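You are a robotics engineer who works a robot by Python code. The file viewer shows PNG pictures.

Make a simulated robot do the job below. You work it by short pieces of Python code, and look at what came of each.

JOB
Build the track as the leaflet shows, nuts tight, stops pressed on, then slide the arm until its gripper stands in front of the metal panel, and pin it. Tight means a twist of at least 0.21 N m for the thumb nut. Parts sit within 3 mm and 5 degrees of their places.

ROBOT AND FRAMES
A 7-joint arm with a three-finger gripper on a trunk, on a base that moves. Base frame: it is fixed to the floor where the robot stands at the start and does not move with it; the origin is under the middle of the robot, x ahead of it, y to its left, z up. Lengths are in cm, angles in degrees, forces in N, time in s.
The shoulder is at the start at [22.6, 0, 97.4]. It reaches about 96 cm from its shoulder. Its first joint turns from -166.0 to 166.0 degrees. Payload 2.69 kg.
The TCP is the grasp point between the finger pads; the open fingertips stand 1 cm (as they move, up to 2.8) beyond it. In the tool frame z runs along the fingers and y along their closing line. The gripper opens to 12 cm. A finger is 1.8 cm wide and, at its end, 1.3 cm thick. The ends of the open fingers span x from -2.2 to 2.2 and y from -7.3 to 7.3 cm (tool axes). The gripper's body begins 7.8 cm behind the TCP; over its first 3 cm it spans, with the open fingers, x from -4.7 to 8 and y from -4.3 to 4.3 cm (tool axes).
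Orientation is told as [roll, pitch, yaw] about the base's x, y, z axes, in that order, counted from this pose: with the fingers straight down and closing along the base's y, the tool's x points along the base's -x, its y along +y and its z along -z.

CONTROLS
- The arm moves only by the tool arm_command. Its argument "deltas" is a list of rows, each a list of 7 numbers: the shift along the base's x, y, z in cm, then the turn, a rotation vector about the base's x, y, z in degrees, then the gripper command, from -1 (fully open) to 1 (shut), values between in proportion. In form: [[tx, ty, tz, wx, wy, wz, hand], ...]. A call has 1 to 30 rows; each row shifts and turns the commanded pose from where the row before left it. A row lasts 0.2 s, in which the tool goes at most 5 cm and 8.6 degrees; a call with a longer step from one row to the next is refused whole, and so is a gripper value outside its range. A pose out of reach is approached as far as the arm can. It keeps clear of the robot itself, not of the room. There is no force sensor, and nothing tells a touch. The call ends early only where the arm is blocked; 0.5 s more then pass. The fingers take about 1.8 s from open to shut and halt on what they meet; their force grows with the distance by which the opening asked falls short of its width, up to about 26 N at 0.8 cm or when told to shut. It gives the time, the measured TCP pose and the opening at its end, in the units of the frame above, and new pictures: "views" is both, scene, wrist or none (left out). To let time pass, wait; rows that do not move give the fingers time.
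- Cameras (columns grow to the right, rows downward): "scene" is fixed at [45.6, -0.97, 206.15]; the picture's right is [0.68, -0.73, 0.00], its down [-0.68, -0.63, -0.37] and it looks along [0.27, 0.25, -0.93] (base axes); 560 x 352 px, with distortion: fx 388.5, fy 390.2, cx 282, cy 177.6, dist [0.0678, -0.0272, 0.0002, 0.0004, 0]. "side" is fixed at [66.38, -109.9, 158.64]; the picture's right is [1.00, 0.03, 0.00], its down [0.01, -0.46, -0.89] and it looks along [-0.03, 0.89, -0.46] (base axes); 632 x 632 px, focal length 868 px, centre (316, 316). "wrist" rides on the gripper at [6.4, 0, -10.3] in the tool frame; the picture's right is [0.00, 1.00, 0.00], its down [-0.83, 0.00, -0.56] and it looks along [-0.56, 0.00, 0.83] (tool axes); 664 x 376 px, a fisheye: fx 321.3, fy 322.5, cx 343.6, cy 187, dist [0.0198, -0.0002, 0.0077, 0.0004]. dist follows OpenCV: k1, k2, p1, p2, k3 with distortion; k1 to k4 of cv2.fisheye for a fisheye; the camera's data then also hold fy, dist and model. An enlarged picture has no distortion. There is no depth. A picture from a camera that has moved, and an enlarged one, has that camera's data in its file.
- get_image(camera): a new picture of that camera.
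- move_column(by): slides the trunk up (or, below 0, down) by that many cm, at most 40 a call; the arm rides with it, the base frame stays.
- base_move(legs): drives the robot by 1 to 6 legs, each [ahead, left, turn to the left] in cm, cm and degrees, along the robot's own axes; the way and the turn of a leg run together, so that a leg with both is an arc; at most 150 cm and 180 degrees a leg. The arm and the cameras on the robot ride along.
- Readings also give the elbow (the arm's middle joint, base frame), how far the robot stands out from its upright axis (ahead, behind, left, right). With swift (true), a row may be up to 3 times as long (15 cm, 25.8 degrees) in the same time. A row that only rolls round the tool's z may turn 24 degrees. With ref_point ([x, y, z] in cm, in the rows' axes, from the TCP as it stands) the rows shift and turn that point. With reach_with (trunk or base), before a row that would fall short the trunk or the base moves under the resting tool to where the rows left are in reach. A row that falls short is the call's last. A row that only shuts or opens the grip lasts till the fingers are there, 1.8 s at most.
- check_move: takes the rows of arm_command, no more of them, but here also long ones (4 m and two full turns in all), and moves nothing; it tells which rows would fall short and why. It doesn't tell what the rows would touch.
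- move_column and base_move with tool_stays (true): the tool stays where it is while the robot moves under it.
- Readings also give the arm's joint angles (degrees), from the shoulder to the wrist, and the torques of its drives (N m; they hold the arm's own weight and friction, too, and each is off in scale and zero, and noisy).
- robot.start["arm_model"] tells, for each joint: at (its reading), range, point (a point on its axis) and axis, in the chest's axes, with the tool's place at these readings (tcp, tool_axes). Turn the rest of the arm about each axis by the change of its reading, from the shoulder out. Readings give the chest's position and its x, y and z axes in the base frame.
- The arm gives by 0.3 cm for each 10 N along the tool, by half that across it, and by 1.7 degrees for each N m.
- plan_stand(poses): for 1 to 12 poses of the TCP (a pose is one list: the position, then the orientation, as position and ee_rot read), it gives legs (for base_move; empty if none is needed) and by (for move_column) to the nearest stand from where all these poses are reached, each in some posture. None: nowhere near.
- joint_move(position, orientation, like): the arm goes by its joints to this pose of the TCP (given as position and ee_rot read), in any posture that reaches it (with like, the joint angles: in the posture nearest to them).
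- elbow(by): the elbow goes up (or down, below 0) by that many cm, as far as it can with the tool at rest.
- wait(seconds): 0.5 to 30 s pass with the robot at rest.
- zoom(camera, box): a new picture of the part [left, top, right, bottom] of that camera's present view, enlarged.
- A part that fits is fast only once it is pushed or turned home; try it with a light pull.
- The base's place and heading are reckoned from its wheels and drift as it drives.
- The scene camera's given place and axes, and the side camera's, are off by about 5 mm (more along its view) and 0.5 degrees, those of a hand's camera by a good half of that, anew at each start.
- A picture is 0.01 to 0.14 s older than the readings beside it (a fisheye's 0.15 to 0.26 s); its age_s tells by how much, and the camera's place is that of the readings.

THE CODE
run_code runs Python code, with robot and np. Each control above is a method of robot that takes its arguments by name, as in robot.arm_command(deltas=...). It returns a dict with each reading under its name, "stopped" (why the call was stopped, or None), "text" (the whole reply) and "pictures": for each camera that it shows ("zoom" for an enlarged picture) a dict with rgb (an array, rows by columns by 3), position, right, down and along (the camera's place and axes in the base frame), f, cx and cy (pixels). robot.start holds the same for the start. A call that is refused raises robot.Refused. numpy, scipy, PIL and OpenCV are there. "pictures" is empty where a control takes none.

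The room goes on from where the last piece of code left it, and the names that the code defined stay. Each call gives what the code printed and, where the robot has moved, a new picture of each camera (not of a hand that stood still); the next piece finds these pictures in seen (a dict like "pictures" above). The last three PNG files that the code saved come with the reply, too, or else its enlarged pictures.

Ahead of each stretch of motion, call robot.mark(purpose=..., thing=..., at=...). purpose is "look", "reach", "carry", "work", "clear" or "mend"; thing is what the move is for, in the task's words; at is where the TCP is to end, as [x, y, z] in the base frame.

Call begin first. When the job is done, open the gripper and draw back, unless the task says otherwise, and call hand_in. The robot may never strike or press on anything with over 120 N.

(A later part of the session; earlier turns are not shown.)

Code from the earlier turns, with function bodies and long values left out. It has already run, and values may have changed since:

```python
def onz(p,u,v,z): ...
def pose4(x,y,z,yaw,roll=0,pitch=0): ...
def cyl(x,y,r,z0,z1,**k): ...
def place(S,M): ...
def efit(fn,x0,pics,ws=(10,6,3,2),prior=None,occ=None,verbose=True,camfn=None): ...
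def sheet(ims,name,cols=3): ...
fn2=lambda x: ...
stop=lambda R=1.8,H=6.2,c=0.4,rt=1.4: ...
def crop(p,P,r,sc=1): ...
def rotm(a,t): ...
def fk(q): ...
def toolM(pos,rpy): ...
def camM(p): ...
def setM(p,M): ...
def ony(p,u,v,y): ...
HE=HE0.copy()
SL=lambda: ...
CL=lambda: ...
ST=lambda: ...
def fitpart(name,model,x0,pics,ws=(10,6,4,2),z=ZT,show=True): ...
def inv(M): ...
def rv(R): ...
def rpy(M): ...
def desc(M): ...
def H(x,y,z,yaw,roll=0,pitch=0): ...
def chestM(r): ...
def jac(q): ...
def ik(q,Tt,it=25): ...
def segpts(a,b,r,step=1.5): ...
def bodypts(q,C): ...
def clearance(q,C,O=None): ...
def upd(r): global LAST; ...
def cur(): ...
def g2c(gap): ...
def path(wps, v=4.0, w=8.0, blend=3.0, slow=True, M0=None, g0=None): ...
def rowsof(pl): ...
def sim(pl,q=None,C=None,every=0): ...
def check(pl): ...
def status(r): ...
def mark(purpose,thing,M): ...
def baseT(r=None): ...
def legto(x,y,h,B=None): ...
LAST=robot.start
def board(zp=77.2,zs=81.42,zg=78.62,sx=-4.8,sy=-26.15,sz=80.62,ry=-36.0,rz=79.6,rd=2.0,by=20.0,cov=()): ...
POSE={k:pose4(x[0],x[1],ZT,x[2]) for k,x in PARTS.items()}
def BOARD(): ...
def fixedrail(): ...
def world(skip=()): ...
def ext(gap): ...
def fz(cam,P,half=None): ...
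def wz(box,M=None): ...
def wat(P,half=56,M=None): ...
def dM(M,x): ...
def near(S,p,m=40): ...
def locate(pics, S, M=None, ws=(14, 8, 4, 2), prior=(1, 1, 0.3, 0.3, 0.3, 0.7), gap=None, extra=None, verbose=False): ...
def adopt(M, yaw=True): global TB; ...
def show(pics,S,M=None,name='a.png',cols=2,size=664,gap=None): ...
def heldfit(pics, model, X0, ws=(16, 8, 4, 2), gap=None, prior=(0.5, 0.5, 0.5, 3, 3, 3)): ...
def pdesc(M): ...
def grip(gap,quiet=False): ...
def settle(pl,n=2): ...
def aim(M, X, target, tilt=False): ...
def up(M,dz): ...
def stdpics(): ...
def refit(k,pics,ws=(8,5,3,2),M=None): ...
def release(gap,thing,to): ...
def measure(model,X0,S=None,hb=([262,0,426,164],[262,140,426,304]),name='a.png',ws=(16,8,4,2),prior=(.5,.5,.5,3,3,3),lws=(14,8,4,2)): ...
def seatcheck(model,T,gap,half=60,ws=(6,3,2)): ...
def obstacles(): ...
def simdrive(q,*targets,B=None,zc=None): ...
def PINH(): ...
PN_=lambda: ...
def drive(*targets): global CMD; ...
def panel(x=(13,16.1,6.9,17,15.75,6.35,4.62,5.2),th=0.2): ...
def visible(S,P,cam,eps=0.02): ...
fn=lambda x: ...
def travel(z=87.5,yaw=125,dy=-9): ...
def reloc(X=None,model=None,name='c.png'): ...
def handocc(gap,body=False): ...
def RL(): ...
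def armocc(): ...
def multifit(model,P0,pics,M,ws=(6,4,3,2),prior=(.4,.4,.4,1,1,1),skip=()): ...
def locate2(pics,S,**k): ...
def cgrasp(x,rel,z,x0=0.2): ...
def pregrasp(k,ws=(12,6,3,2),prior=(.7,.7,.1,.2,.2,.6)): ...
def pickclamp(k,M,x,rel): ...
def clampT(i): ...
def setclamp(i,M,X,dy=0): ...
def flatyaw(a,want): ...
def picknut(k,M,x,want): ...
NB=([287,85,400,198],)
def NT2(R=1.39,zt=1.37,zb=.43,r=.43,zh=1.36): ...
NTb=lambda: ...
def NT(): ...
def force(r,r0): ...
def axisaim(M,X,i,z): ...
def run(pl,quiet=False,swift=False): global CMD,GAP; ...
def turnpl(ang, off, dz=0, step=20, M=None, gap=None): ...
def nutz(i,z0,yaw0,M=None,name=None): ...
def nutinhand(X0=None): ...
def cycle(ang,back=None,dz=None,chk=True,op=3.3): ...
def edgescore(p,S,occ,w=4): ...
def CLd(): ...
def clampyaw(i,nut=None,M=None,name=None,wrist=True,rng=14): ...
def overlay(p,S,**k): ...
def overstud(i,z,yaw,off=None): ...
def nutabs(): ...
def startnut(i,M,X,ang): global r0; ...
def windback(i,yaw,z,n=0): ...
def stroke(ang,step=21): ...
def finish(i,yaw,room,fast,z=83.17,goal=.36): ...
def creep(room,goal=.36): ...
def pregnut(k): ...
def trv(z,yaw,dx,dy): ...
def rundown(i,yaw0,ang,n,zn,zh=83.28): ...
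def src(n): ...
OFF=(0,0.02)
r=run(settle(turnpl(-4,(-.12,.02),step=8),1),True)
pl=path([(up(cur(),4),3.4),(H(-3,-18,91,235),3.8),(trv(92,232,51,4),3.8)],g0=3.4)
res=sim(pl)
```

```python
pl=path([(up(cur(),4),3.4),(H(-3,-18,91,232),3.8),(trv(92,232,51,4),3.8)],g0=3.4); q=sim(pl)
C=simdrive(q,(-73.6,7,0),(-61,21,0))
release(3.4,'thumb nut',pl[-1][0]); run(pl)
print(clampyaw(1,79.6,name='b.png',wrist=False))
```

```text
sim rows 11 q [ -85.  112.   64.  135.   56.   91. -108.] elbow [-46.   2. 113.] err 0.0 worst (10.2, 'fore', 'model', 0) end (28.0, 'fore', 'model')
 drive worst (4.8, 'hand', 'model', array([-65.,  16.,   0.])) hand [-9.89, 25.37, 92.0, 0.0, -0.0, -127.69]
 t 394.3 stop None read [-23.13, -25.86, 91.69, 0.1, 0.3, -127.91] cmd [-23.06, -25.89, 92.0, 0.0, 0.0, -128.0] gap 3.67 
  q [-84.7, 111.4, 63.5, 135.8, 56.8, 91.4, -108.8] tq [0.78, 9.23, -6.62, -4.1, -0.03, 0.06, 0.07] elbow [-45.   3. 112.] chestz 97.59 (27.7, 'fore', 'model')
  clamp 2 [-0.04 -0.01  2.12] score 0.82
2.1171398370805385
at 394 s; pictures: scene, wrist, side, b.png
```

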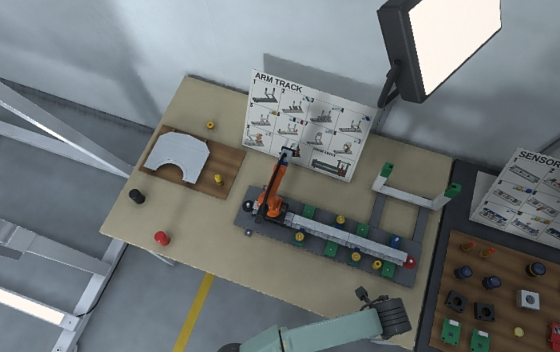

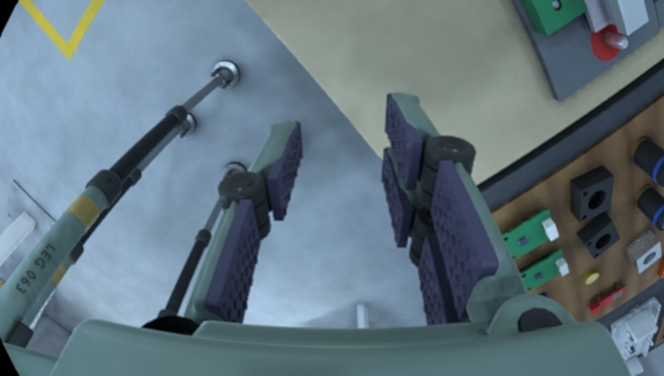

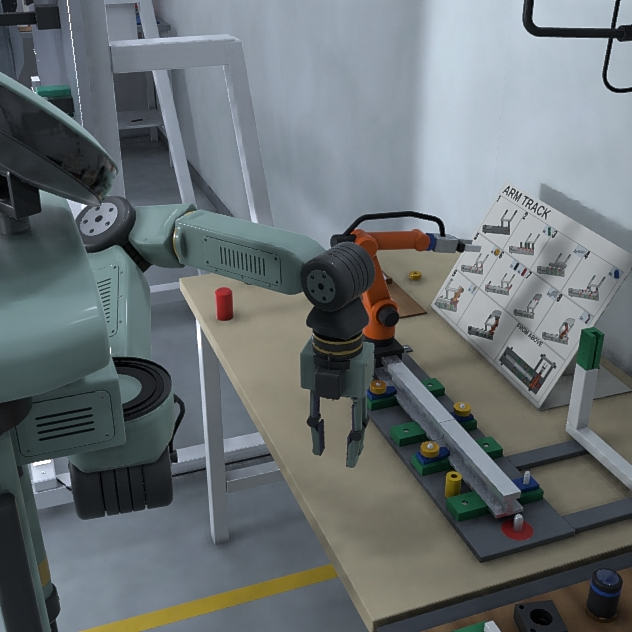

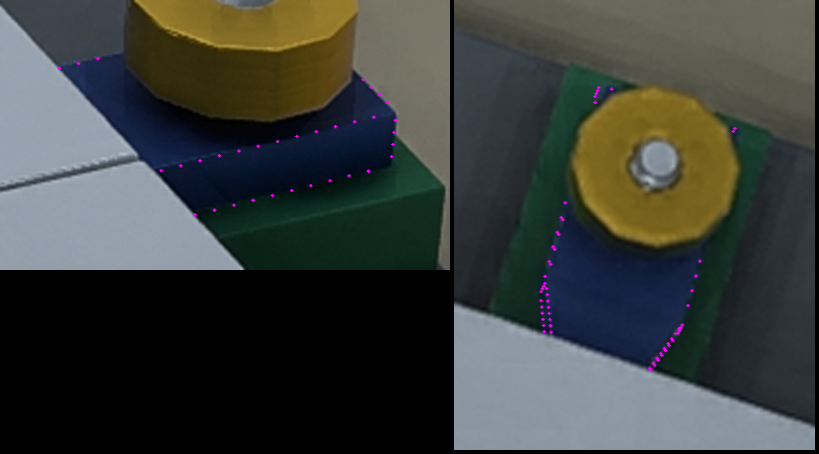

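```python
q0=np.array(LAST['joint angles']); print(POSE['n3'][:3,3],pdesc(POSE['n3']))
for legs in [((-73.6,7,0),(-61,21,0)),((-73.6,13,0),(-61,24,0)),((-73.6,14,0),(-60,27,0))]:
    C=simdrive(q0,*legs); M0=C@fk(q0)[0]
    yw=flatyaw(pdesc(POSE['n3'])[5],232)
    pl=path([(H(0,42,93,232),3.8),(H(20,45.8,88,yw),3.8),(H(25.05,45.79,84,yw),3.8),(H(25.05,45.79,79.2,yw),3.8)],M0=M0); sim(pl,q0,C)
```

```text
[25.05 45.79 76.  ] [25.05, 45.79, 76.0, 0.0, 0.0, 6.16]
 drive worst (4.7, 'hand', 'model', array([-64.,  17.,   0.])) hand [-9.96, 25.11, 91.57, 0.3, 0.25, -127.87]
 sim rows 15 q [-46.  96.  92.  49.  85.  92. -54.] elbow [-11.  44. 101.] err 0.0 worst (7.3, 'hand', 'model', 0) end (8.4, 'hand', 'leaflet')
 drive worst (6.6, 'hand', 'model', array([-74.,   2.,  -0.])) hand [-9.96, 28.11, 91.57, 0.3, 0.25, -127.87]
 sim rows 14 q [-46.  96.  92.  54.  84.  92. -59.] elbow [-11.  47. 101.] err 0.0 worst (8.4, 'hand', 'leaflet', 13) end (8.4, 'hand', 'leaflet')
 drive worst (6.5, 'hand', 'model', array([-74.,   2.,  -0.])) hand [-8.96, 31.11, 91.57, 0.3, 0.25, -127.87]
 sim rows 14 q [-47.  97.  93.  61.  83.  91. -65.] elbow [-11.  51. 102.] err 0.0 worst (8.4, 'hand', 'leaflet', 13) end (8.4, 'hand', 'leaflet')
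at 394 s; pictures: none, as the robot has not moved
```

```python
mark('reach','thumb nut',[25.05,45.79,79.2])
drive((-73.6,13,0),(-61,24,0))
M=reloc(); print(desc(M),desc(cur()))
```

```text
base [-61.14  24.02] -0.21 None
 t 399.5 stop None read [-9.86, 27.32, 91.65, 0.0, 0.1, -128.21] cmd [-9.86, 27.32, 92.0, 0.0, 0.0, -128.21] gap 3.67 
  q [-84.6, 111.4, 63.7, 135.6, 56.6, 91.5, -108.7] tq [-0.03, 10.23, -6.38, -3.7, 0.13, -0.07, 0.03] elbow [-32.  56. 112.] chestz 97.75 (8.5, 'hand', 'model')
  loc n [0, 0, 95, 48, 50, 0] med 0.38 dx [-0.46  0.75  0.01  0.1   0.05  0.13] -> [-10.32, 28.08, 92.01, -0.1, 0.04, -128.08]
[-10.32, 28.08, 92.01, -0.1, 0.04, -128.08] [-9.86, 27.32, 92.0, 0.0, 0.0, -128.21]
at 399 s; pictures: scene, wrist, side, c.png
```

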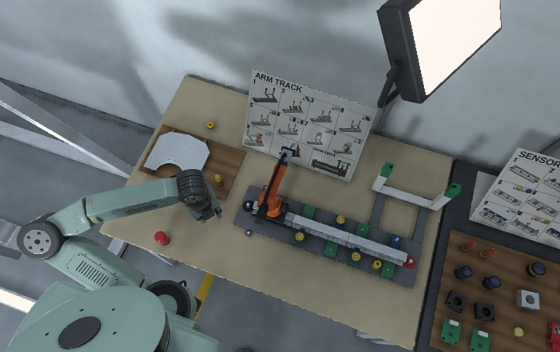

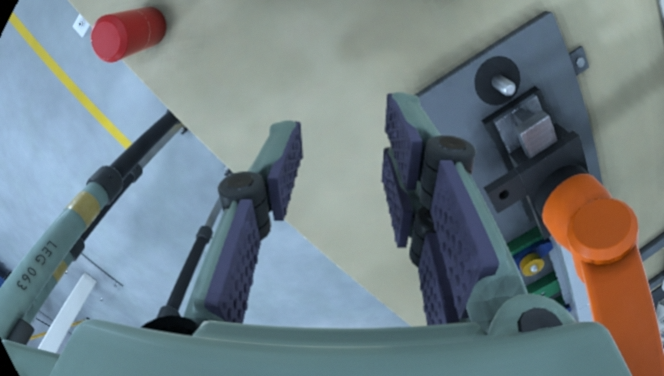

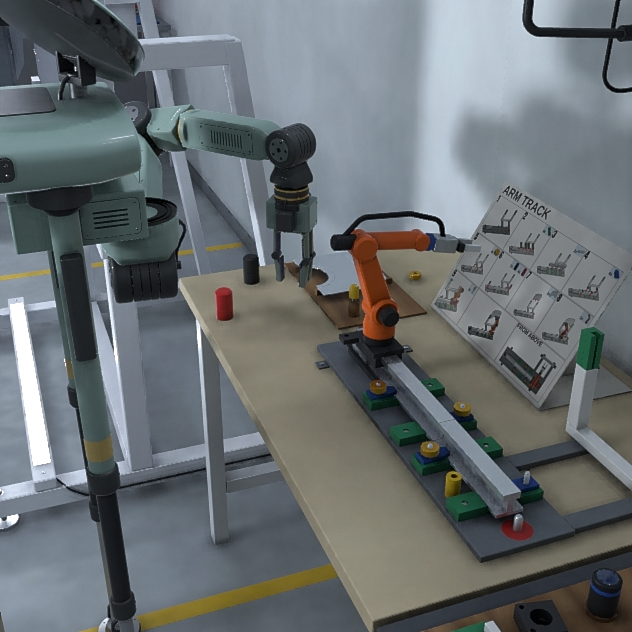

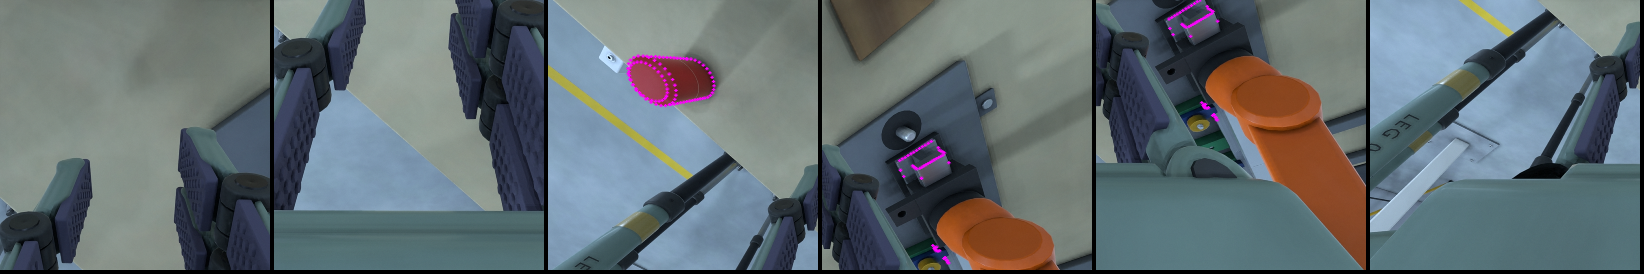

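```python
adopt(M)
pb=wat([0,20.5,78.5],50,M); pc=wat([0,15,82],90,M); ps_=fz('scene',[0,20.5,78.5],20)
BLK=[pb,pc,ps_]
peg=lambda x:[cyl(x[0],x[1],.6,77.3,79.4),cyl(x[0],x[1],x[2],77.2,77.25)]
try:
    x=efit(peg,[0,20,2.0],[pb,ps_],ws=(40,25,12,6,3),prior=[.5,1,.5]); print(x)
except Exception as e: print(e); x=[0,20,2]
sheet([overlay(p,peg(x)+world(),crop=False,size=560) for p in BLK],'a.png',3)
```

```text
n [144, 128] med 0.92 x [-0.031, 20.24, 2.183]
[-0.03 20.24  2.18]
at 399 s; pictures: a.png
```

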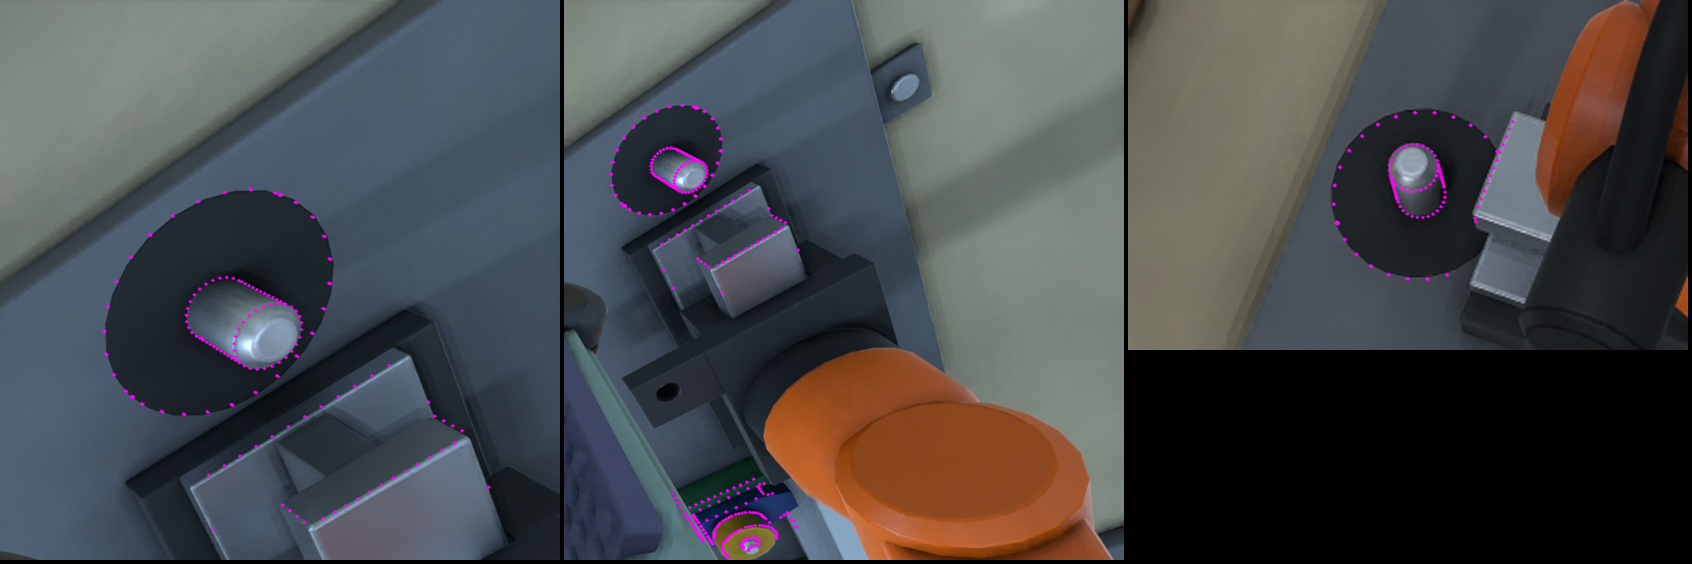

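```python
BPEG=np.array([-0.02,20.22])
MARM=[setM(wz(b),M@HE) for b in([424,0,664,240],[424,136,664,376])]; MARM_M=M.copy()
yw=flatyaw(pdesc(POSE['n3'])[5],232)
mark('reach','thumb nut',[25.05,45.79,79.2])
pl=settle(path([(H(0,42,92,232),3.8),(H(20,45.8,87,yw),3.8),(H(25.05,45.79,82.5,yw),3.8)])); sim(pl); run(pl)
M,x=pregnut('n3')
```

```text
sim rows 15 q [-45.  98.  91.  51.  83.  94. -58.] elbow [-11.  46. 103.] err 0.0 worst (8.9, 'hand', 'leaflet', 12) end (8.9, 'hand', 'leaflet')
 t 402.7 stop None read [24.98, 45.8, 82.03, 0.3, -0.2, -128.38] cmd [25.05, 45.79, 82.5, 0.0, 0.0, -128.84] gap 3.67 
  q [-44.8, 98.3, 92.0, 51.3, 82.0, 93.6, -58.3] tq [-0.01, 22.76, -7.93, -0.01, 0.05, -0.1, -0.03] elbow [-11.  47. 103.] chestz 97.75 (8.9, 'hand', 'leaflet')
  loc n [0, 0, 68, 0, 0, 84] med 0.79 dx [ 0.36  0.04 -0.03 -0.01 -0.05  0.  ] -> [25.41, 45.83, 82.47, 0.05, 0.02, -128.84]
n3  n [37] med 0.71 x [25.289, 45.587, 4.358]
    moved [ 0.24 -0.2   8.2 ]
n3  n [42] med 0.87 x [25.294, 45.608, 13.563]
    moved [ 0.24 -0.18  7.41]
n3  n [55] med 0.94 x [25.342, 45.59, 23.906]
    moved [ 0.29 -0.2   7.75]
(np.float64(1.9842849666345865), array([25.34, 45.59, 23.91]))
at 403 s; pictures: scene, wrist, side, a.png
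```

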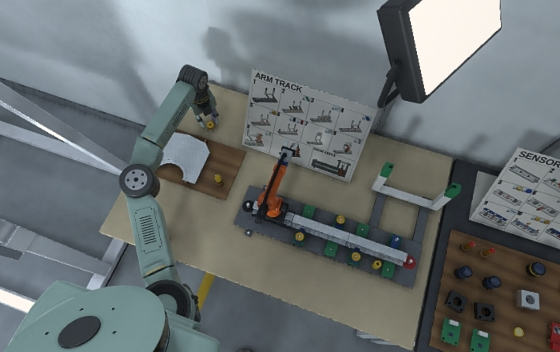

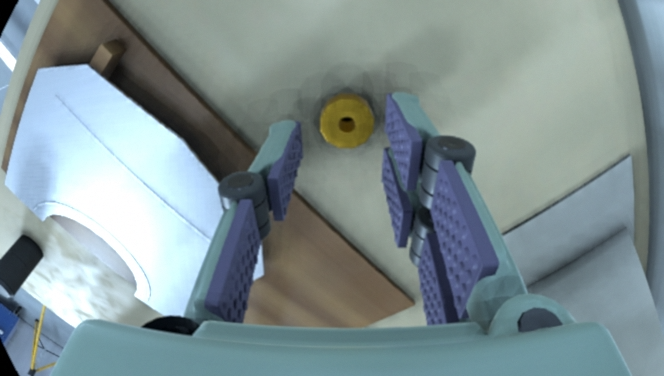

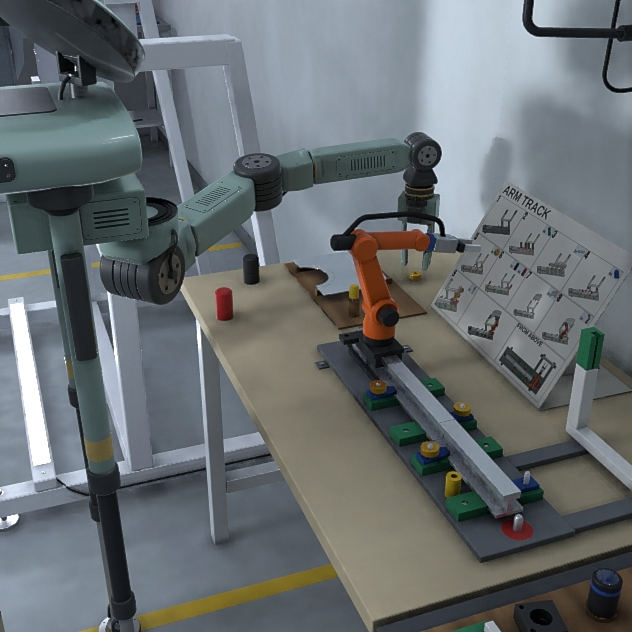

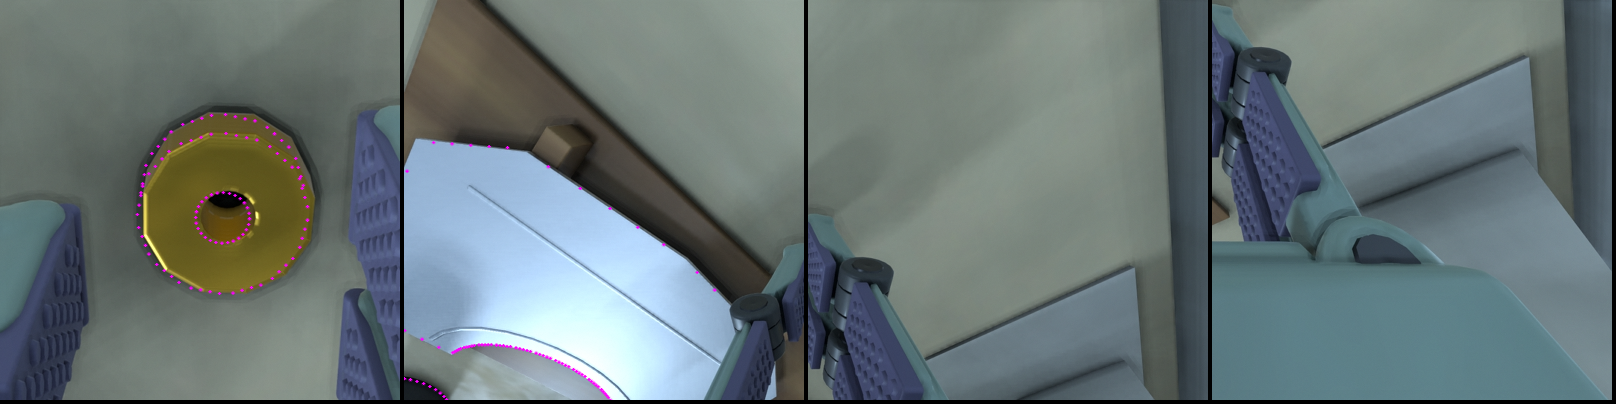

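```python
pk=wat([25.3,45.6,77],45,M); res_=[]
for a in range(0,30,5):
  for dx,dy in((0,0),(.08,-.06),(.1,-.12)):
    fn=lambda x: place(NT(),pose4(x[0],x[1],76,x[2]))
    xx=efit(fn,[25.34+dx,45.59+dy,a],[pk],ws=(6,4,2),prior=[.1,.1,3],verbose=False); res_.append((edgescore(pk,fn(xx),[]).mean(),xx))
res_.sort(key=lambda t:t[0]); print(res_[:5]); x=res_[0][1]
sheet([overlay(pk,fn(x),crop=False,size=660)],'a.png',1)
```

```text
[(np.float64(1.3547511064889841), array([25.43, 45.55, 21.08])), (np.float64(1.43327136268628), array([25.42, 45.55, 14.34])), (np.float64(1.4483898775395938), array([25.43, 45.55, 25.72])), (np.float64(1.531473464500543), array([25.43, 45.55, 11.2 ])), (np.float64(1.625169121476356), array([25.43, 45.55, -3.23]))]
at 403 s; pictures: a.png
```

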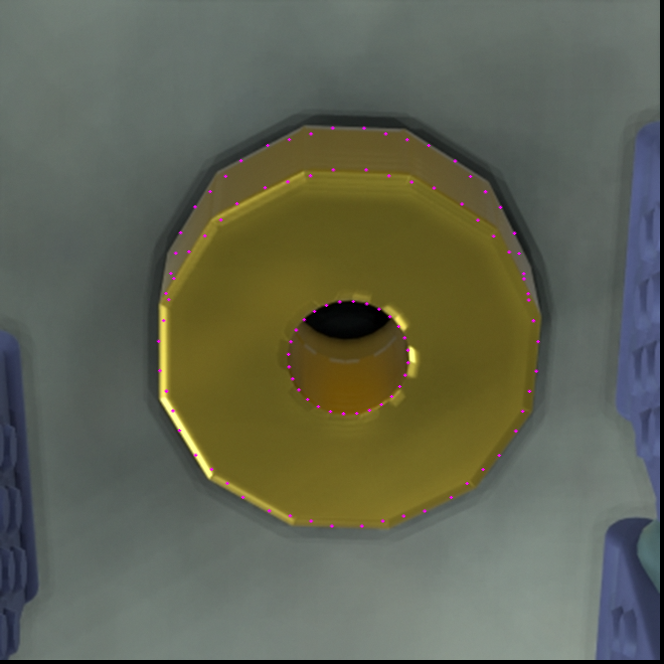

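```python
zt=max(np.array(s.get('z',[0,0])).max() if 'z' in s else 0 for s in NT()); print(NT()[0].keys())
cs=np.array([(304,173),(411,176),(494,230),(538,315),(531,408),(474,484),(388,523),(294,521),(211,477),(164,399),(163,305),(214,221)])*664/660
for z in(77.3,77.4,77.5):
    P=np.array([onz(pk,*c,z) for c in cs]) if onz.__code__.co_argcount==4 else np.array([onz(pk,c,z) for c in cs]); c=P.mean(0); a=np.degrees(np.arctan2(P[:,1]-c[1],P[:,0]-c[0]))%30
    print(z,c.round(2),np.linalg.norm(P-c,axis=1).mean().round(2),a.round(1))
```

```text
dict_keys(['t', 'poly', 'z', 'M', 'n', 'e'])
77.3 [25.41 45.51 77.3 ] 1.4 [4.4 3.6 4.3 4.4 4.6 4.2 4.  4.1 4.2 4.8 4.6 4.3]
77.4 [25.43 45.55 77.4 ] 1.39 [4.4 3.6 4.3 4.4 4.6 4.2 4.  4.1 4.2 4.8 4.6 4.3]
77.5 [25.46 45.58 77.5 ] 1.38 [4.4 3.6 4.3 4.4 4.6 4.2 4.  4.1 4.2 4.8 4.6 4.3]
at 403 s; pictures: none, as the robot has not moved
```

```python
x=np.array([25.43,45.55,4.3]); POSE['n3']=pose4(x[0],x[1],76,x[2])
XN=picknut('n3',M,x,232); print(pdesc(XN))
pl=path([(up(cur(),4),None),(H(18,45,88,232),None),(H(0,42,92,232),None),(trv(92,250,51,4),None)]); q=sim(pl)
for end in[(-78.6,-41,0),(-76,-45,0)]:
    C=simdrive(q,(-73.6,13,0),end); M0=C@fk(q)[0]
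    pl2=path([(H(-8,-32,89,290),None),(H(5,-30,87,323),None),(H(5,-30,83.2,323),None)],M0=M0); q2=sim(pl2,q,C)
    sim(turnpl(-180,OFF,M=H(5,-30,83.2,323)),q2,C)
```

```text
gap 2.59
[0.0, 0.0, 3.22, 180.0, 0.0, 45.0]
 sim rows 14 q [ -88.  115.   64.  136.   54.   88. -123.] elbow [-34.  56. 114.] err 0.0 worst (8.3, 'hand', 'leaflet', 0) end (10.2, 'hand', 'model')
 drive worst (7.8, 'hand', 'model', array([-67.,  19.,  -0.])) hand [-27.87, -36.28, 92.0, 0.0, -0.0, -109.92]
 sim rows 12 q [ -44.  112.  107.   71.   64.   82. -164.] elbow [-30. -20. 110.] err 0.0 worst (12.7, 'hand', 'posts', 10) end (12.7, 'hand', 'posts')
 sim rows 9 q [-46. 102.  93.  71.  77.  91.  12.] elbow [-29. -18. 105.] err 0.01 worst (8.9, 'hand', 'posts', 8) end (8.9, 'hand', 'posts')
 drive worst (7.8, 'hand', 'model', array([-67.,  19.,  -0.])) hand [-25.27, -40.28, 92.0, 0.0, -0.0, -109.92]
 sim rows 12 q [ -51.  112.  105.   76.   65.   82. -163.] elbow [-30. -21. 110.] err 0.0 worst (12.7, 'hand', 'posts', 10) end (12.7, 'hand', 'posts')
 sim rows 9 q [-53. 102.  91.  76.  78.  92.  14.] elbow [-29. -19. 105.] err 0.01 worst (8.9, 'hand', 'posts', 8) end (8.9, 'hand', 'posts')
at 405 s; pictures: scene, wrist, side
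```

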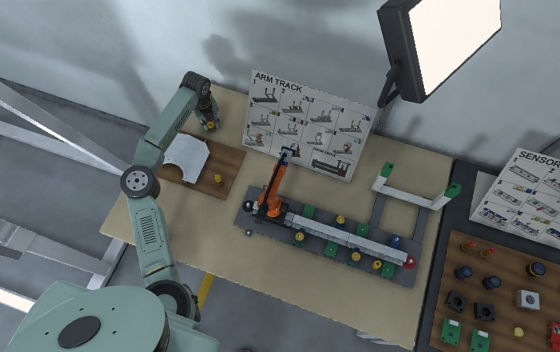

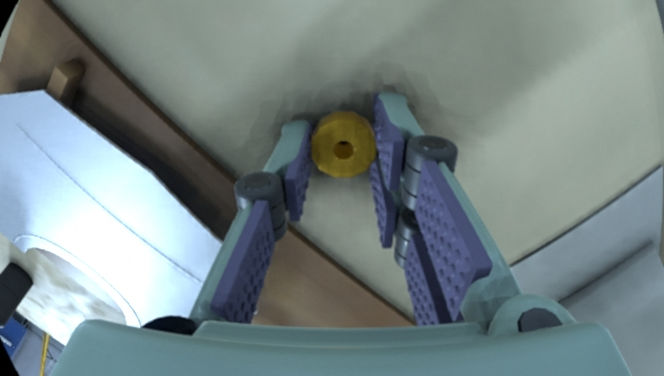

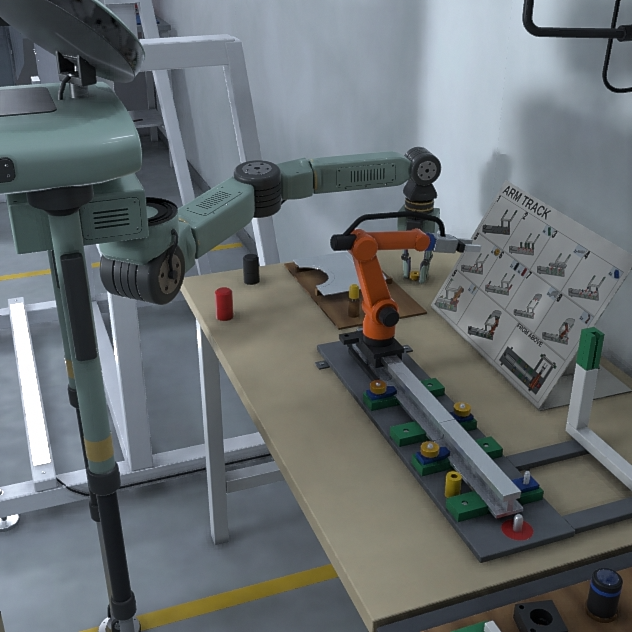

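```python
mark('carry','thumb nut',[5,-30,83.1])
run(pl); drive((-73.6,13,0),(-78.6,-41,0))
pl2=settle(path([(H(-8,-32,89,290),None),(H(4,-30.3,87,323),None)])); sim(pl2); run(pl2)
M=reloc(XN,NT); print(desc(M),desc(cur()))
```

```text
t 408.1 stop None read [-10.27, 28.8, 91.62, 0.0, -0.2, -109.78] cmd [-10.2, 28.74, 92.0, 0.0, 0.0, -110.0] gap 2.59 
  q [-85.9, 110.9, 63.4, 135.8, 56.5, 91.8, -125.9] tq [0.14, 9.63, -6.59, -3.9, -0.05, 0.07, -0.01] elbow [-33.  57. 112.] chestz 97.66 (10.2, 'hand', 'model')
 base [-79.16 -41.28] -0.18 None
 t 414.0 stop None read [-28.24, -37.07, 91.82, -0.1, 0.1, -109.98] cmd [-28.24, -37.07, 92.0, 0.0, 0.0, -109.98] gap 2.59 
  q [-85.7, 111.1, 63.4, 135.8, 56.7, 91.9, -126.0] tq [-0.23, 9.53, -6.72, -4.09, -0.02, -0.05, 0.05] elbow [-51.  -9. 112.] chestz 97.7 (37.8, 'fore', 'model')
 sim rows 13 q [ -46.  112.  101.   71.   66.   88. -165.] elbow [-31. -20. 111.] err 0.0 worst (13.3, 'hand', 'posts', 10) end (13.3, 'hand', 'posts')
 t 416.7 stop None read [4.02, -30.27, 86.66, 0.2, 0.0, -37.08] cmd [4.0, -30.3, 87.0, 0.0, 0.0, -37.0] gap 2.59 
  q [-46.5, 109.1, 97.2, 70.3, 69.8, 90.0, -165.8] tq [0.06, 20.0, -9.32, -2.09, 0.05, -0.07, 0.03] elbow [-30. -19. 109.] chestz 97.68 (13.4, 'hand', 'posts')
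  loc n [181, 0, 222, 165, 0, 68] med 0.67 dx [-0.22  0.51 -0.01 -0.05  0.2   0.23] -> [3.78, -29.79, 86.99, -0.16, 0.13, -36.77]
[3.78, -29.79, 86.99, -0.16, 0.13, -36.77] [4.0, -30.3, 87.0, 0.0, 0.0, -37.0]
at 417 s; pictures: scene, wrist, side, c.png
```

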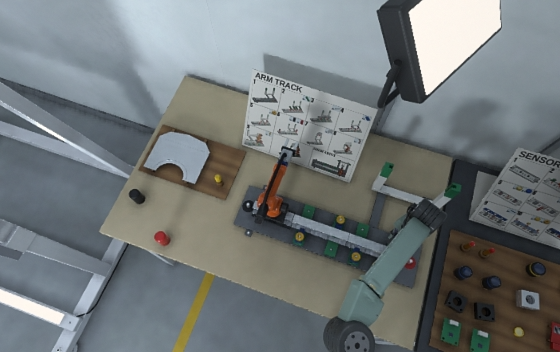

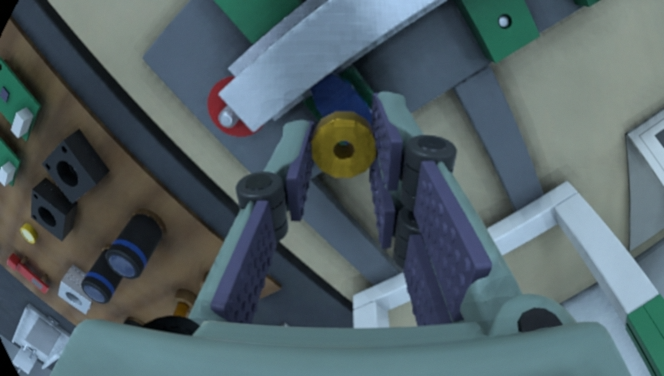

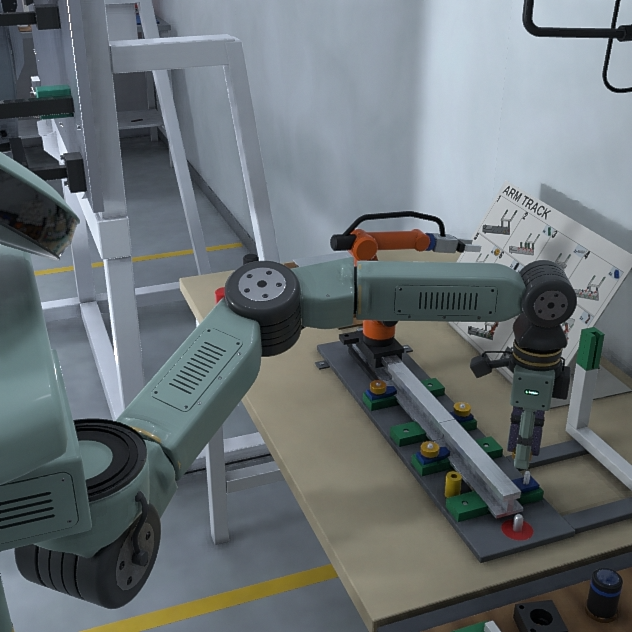

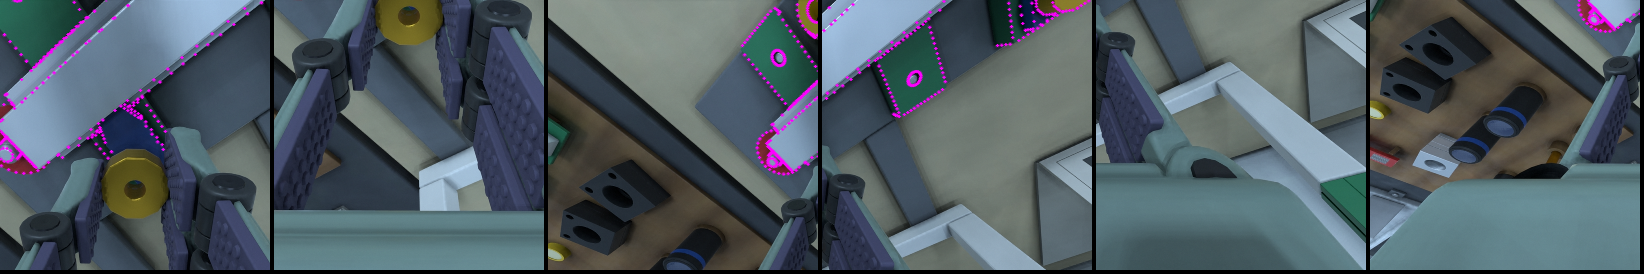

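```python
adopt(M); G=axisaim(cur(),XN,3,81.9); G[:3,:3]=H(0,0,0,323)[:3,:3]
mark('carry','thumb nut',up(G,-2)); run(settle(path([(G,None,.6)],blend=1)))
M,X,hp,sd=measure(NT,XN,hb=NB); print(pdesc(X))
sheet([overlay(setM(hp[0],M@HE),place(NT(),M@X)+[cyl(5,-30,.38,80,81.42)],crop=False,size=600),overlay(sd,place(NT(),M@X)+world(),crop=False,size=600)],'b.png',2)
```

```text
t 418.1 stop None read [5.13, -30.01, 84.79, 0.1, 0.1, -36.85] cmd [5.0, -30.0, 85.12, 0.0, 0.0, -37.0] gap 2.59 
  q [-44.4, 107.4, 98.6, 67.8, 70.9, 89.1, -165.1] tq [-0.25, 20.81, -9.39, -1.94, 0.06, -0.09, -0.04] elbow [-30. -20. 108.] chestz 97.68 (12.5, 'hand', 'posts')
  n [84] med 0.3 x [0.072, 0.018, -0.146, -0.051, 0.165, 0.953]
  held [0.07, 0.02, 3.07, -179.92, 0.15, 45.95]
  loc n [169, 108, 0, 62, 34] med 0.49 dx [ 0.04 -0.02 -0.    0.11  0.24  0.38] -> [5.04, -30.02, 85.12, -0.05, 0.26, -36.62]
  part [4.98, -29.96, 82.04, 0.3, -0.29, 97.43]
[0.07, 0.02, 3.07, -179.92, 0.15, 45.95]
at 418 s; pictures: scene, wrist, side, a.png, b.png
```

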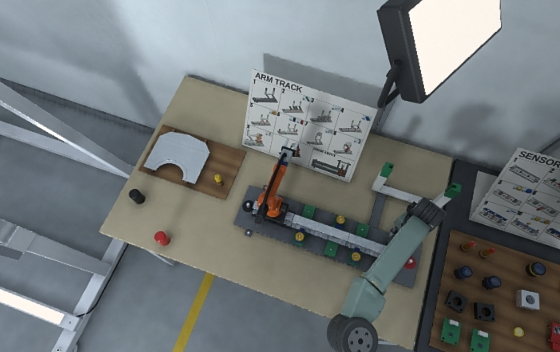

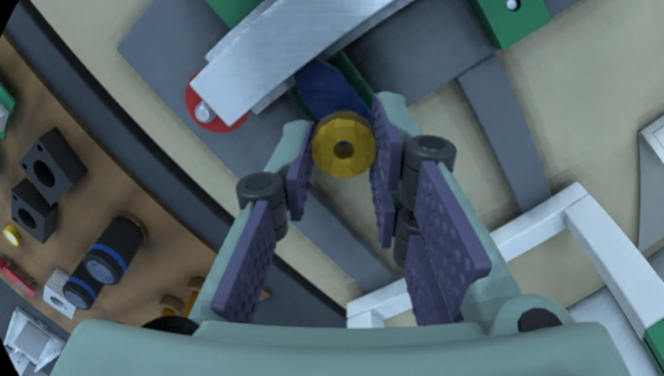

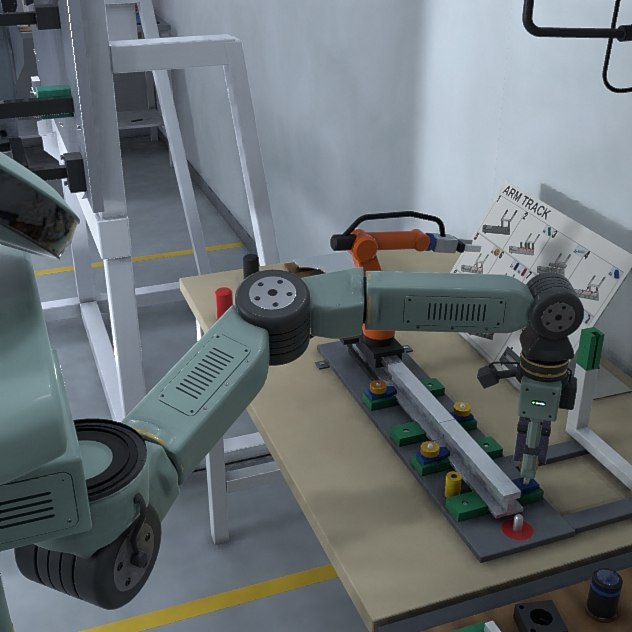

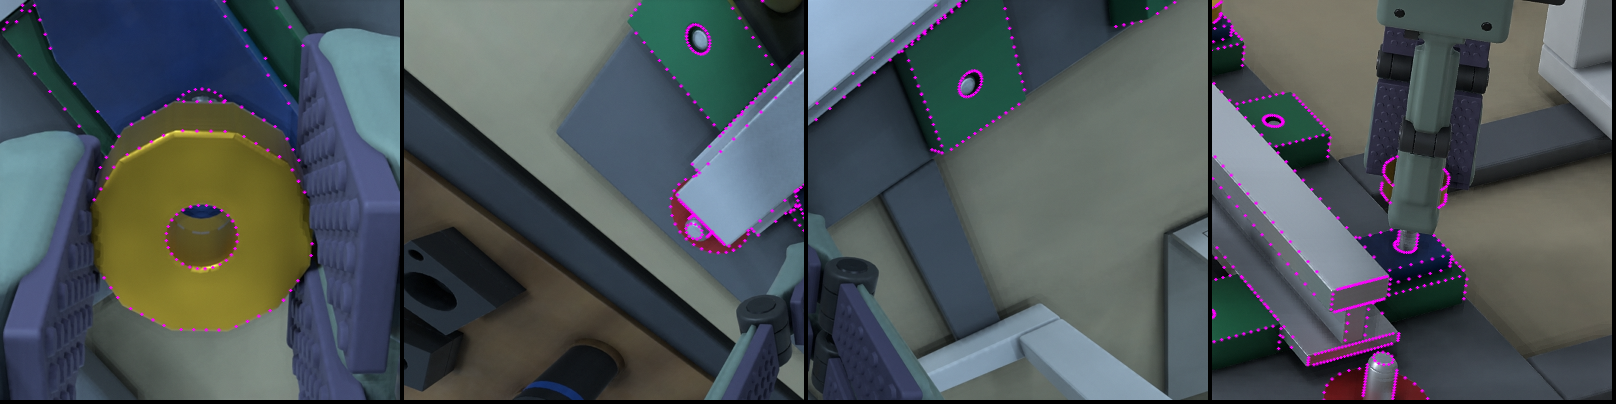

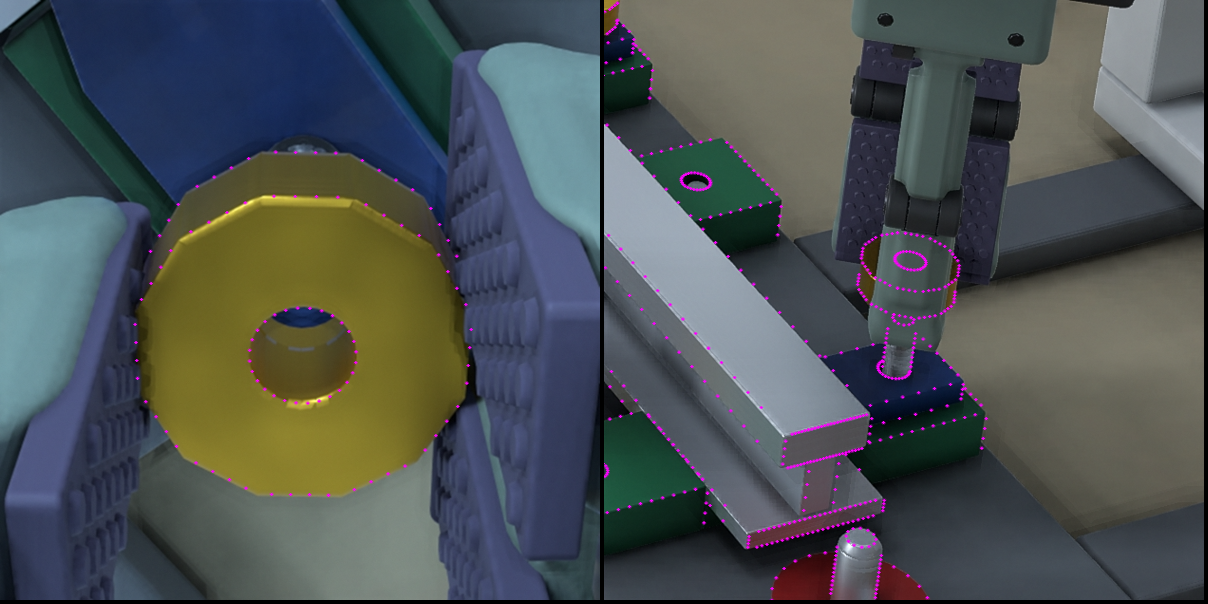

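```python
r=startnut(3,M,X,180); print(nutabs()); print(nutz(3,80.03,pdesc(cur()@X)[5],name='a.png'))
```

```text
F [3.2 0.8 3.3] hand z 82.85 in hand [0.08 0.02 3.04] 1.1 0.73
 sim rows 10 q [-45. 100.  90.  69.  81.  94.  13.] elbow [-29. -18. 104.] err 0.0 worst (8.9, 'hand', 'posts', 8) end (8.9, 'hand', 'posts')
 t 422.3 stop None read [5.15, -29.84, 82.83, 0.1, 0.3, 143.05] cmd [5.01, -29.98, 83.0, 0.0, 0.0, 143.0] gap 2.59 
  q [-45.6, 99.8, 90.3, 69.0, 80.6, 93.0, 13.2] tq [1.47, 17.46, -8.03, -0.01, -0.28, -0.16, 0.04] elbow [-29. -18. 104.] chestz 97.69 (9.1, 'hand', 'posts')
  F [0.4 2.4 5.8]
(1.4, np.float64(0.86), array([0.1 , 0.02, 3.  ]), 6.6)
  n [24] med 0.57 x [80.053, -87.173]
[ 80.05 -87.17]
at 422 s; pictures: scene, wrist, side, a.png
```

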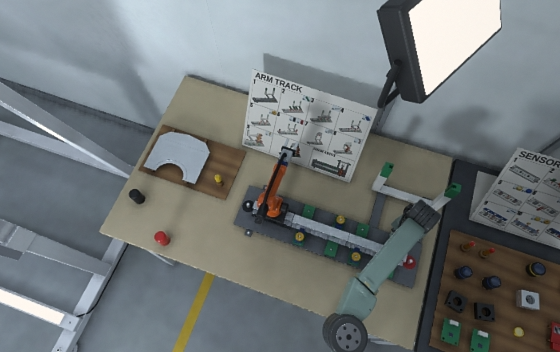

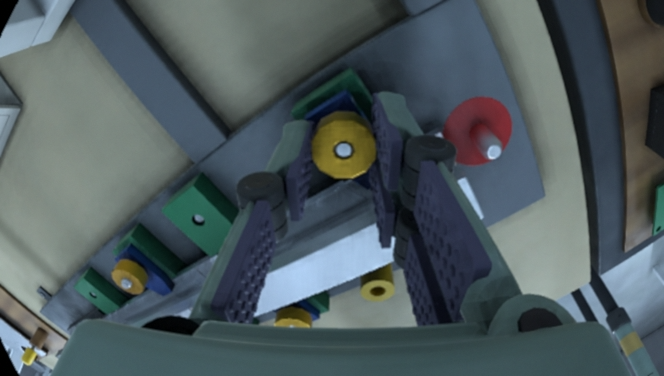

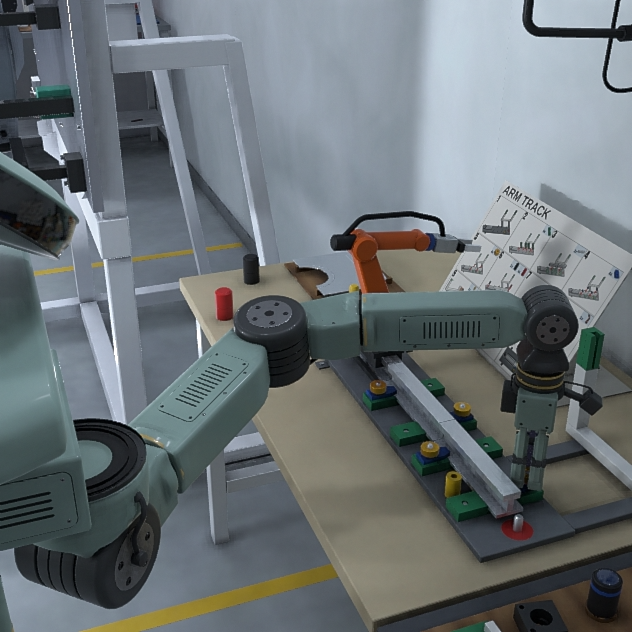

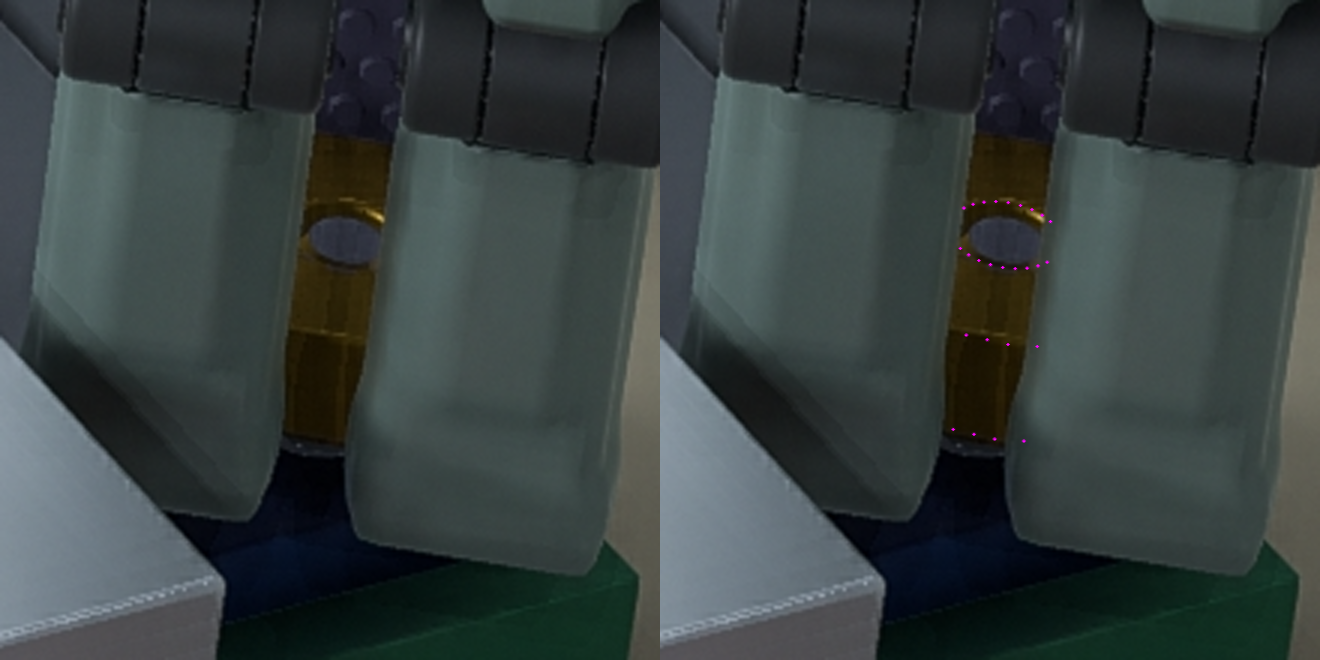

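```python
mark('work','thumb nut',overstud(3,83.2,143))
rundown(3,323,180,6,80.04); print(nutabs()); print(clampyaw(3,79.68,name='b.png'))
```

```text
gap 2.62 tq [0.11, -0.07, 0.06] F [0.2 0.4 1.2] j7 13.5
  n [20] med 0.68 x [79.906, -169.177]
  gap 2.58 tq [-0.04, 0.05, 0.02] F [0.8 0.9 3.6] j7 13.4
  gap 2.6 tq [0.13, -0.05, -0.02] F [0.2 0.3 1. ] j7 13.3
  n [23] med 0.58 x [79.888, -567.847]
  gap 2.6 tq [0.11, -0.09, 0.09] F [0.4 0.1 3.9] j7 13.3
  gap 2.59 tq [0.14, -0.04, 0.02] F [0.3 0.3 1.4] j7 13.6
  n [16] med 0.45 x [79.704, -925.013]
  gap 2.6 tq [0.18, -0.12, -0.02] F [0.  0.  1.5] j7 13.2
  n [17] med 0.3 x [79.71, -1107.066]
(7.3, np.float64(0.85), array([ 0.  , -0.03,  3.21]), 0.7)
  clamp 4 [ 0.06  0.02 -7.12] score 1.17
-7.1226891014128535
at 456 s; pictures: scene, wrist, side, a.png, b.png
```

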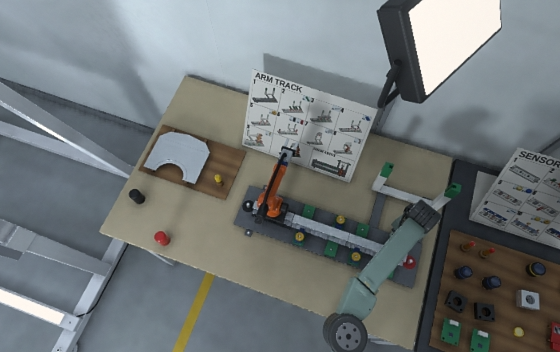

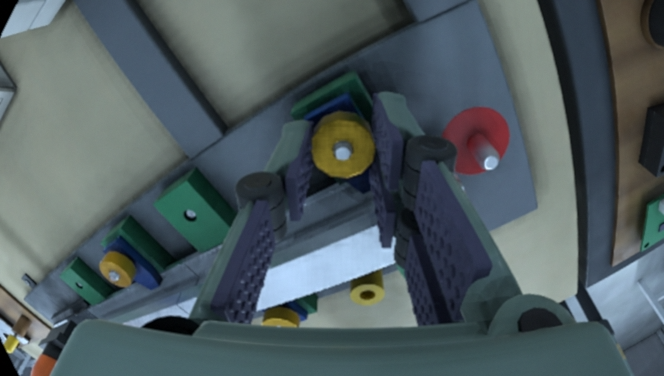

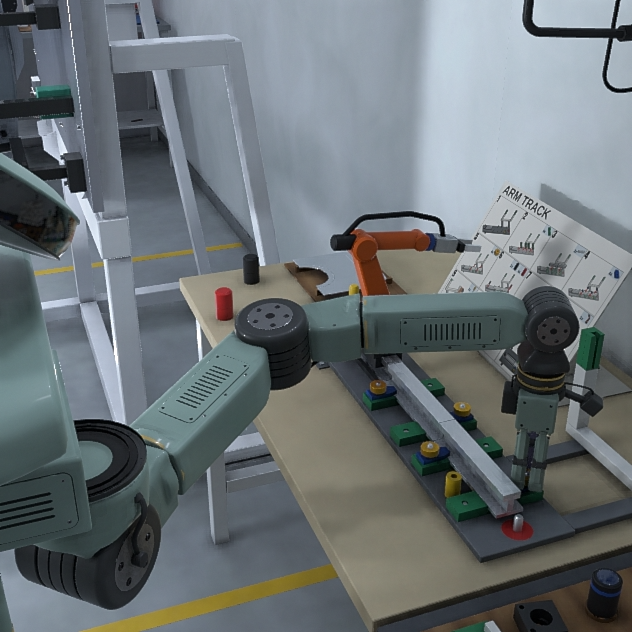

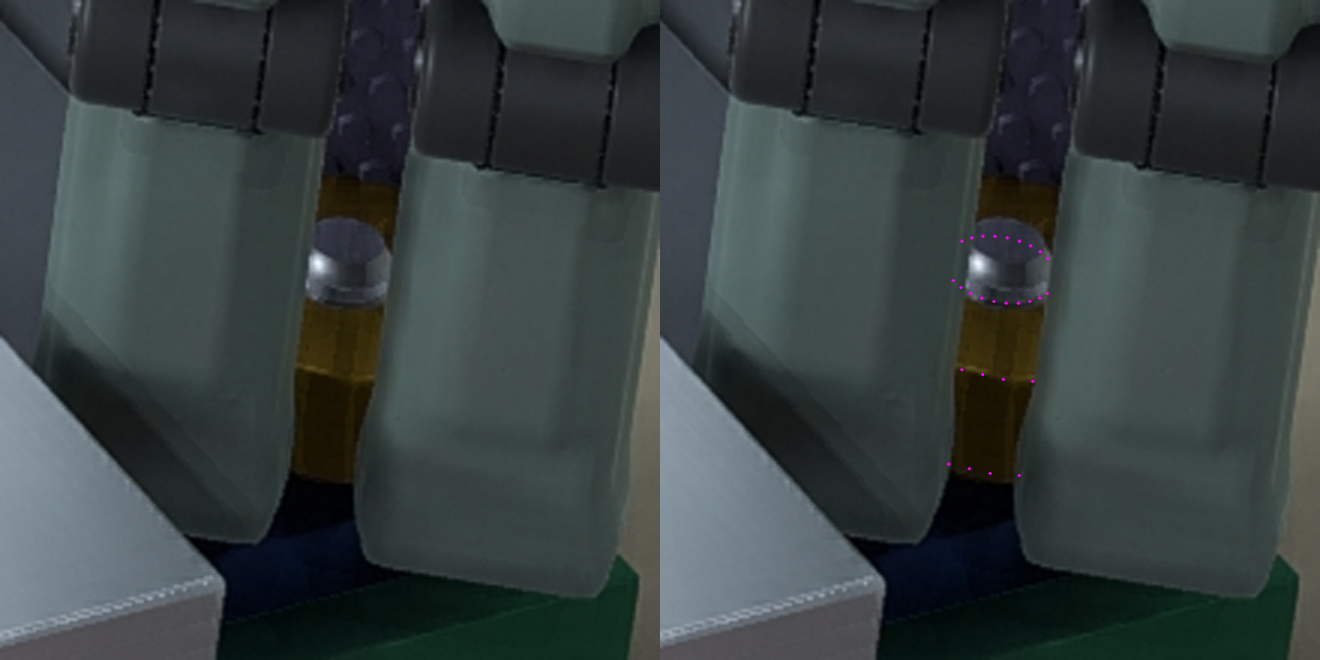

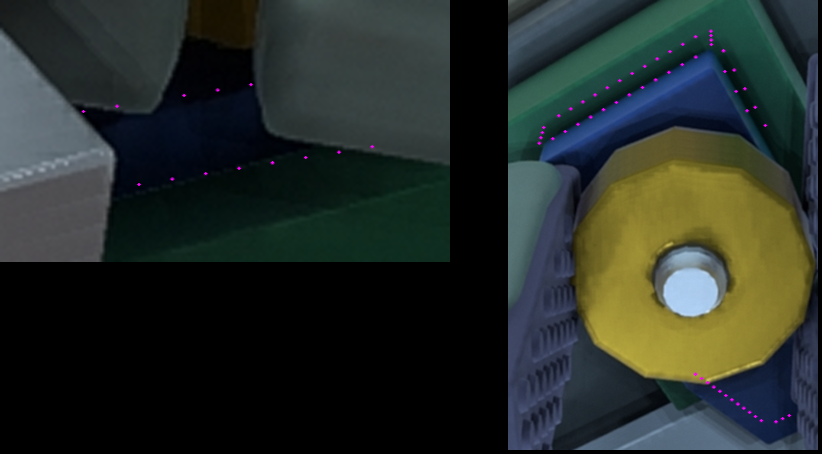

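```python
M,pics,S=locate(stdpics(),world(skip=['c4']),ws=(14,8,4,2),prior=(.5,.5,.2,.3,.3,1),extra=[cyl(5,-30,1.45,79.7,81.2)])
print(clampyaw(3,79.68,M=M,name='b.png',rng=7)); print(nutinhand())
```

```text
loc n [50, 47, 19, 29, 26, 79] med 0.69 dx [-0.19  0.09 -0.2  -0.27  0.03 -0.43] -> [4.82, -29.89, 83.02, 0.23, 0.14, 142.57]
  clamp 4 [-0.08  0.05 -7.44] score 1.36
-7.4353646030787734
(array([[ 0.99, -0.13, -0.  ,  0.  ],
       [-0.13, -0.99, -0.  , -0.03],
       [-0.  ,  0.  , -1.  ,  3.21],
       [ 0.  ,  0.  ,  0.  ,  1.  ]]), 7.5, np.float64(0.87))
at 456 s; pictures: b.png
```

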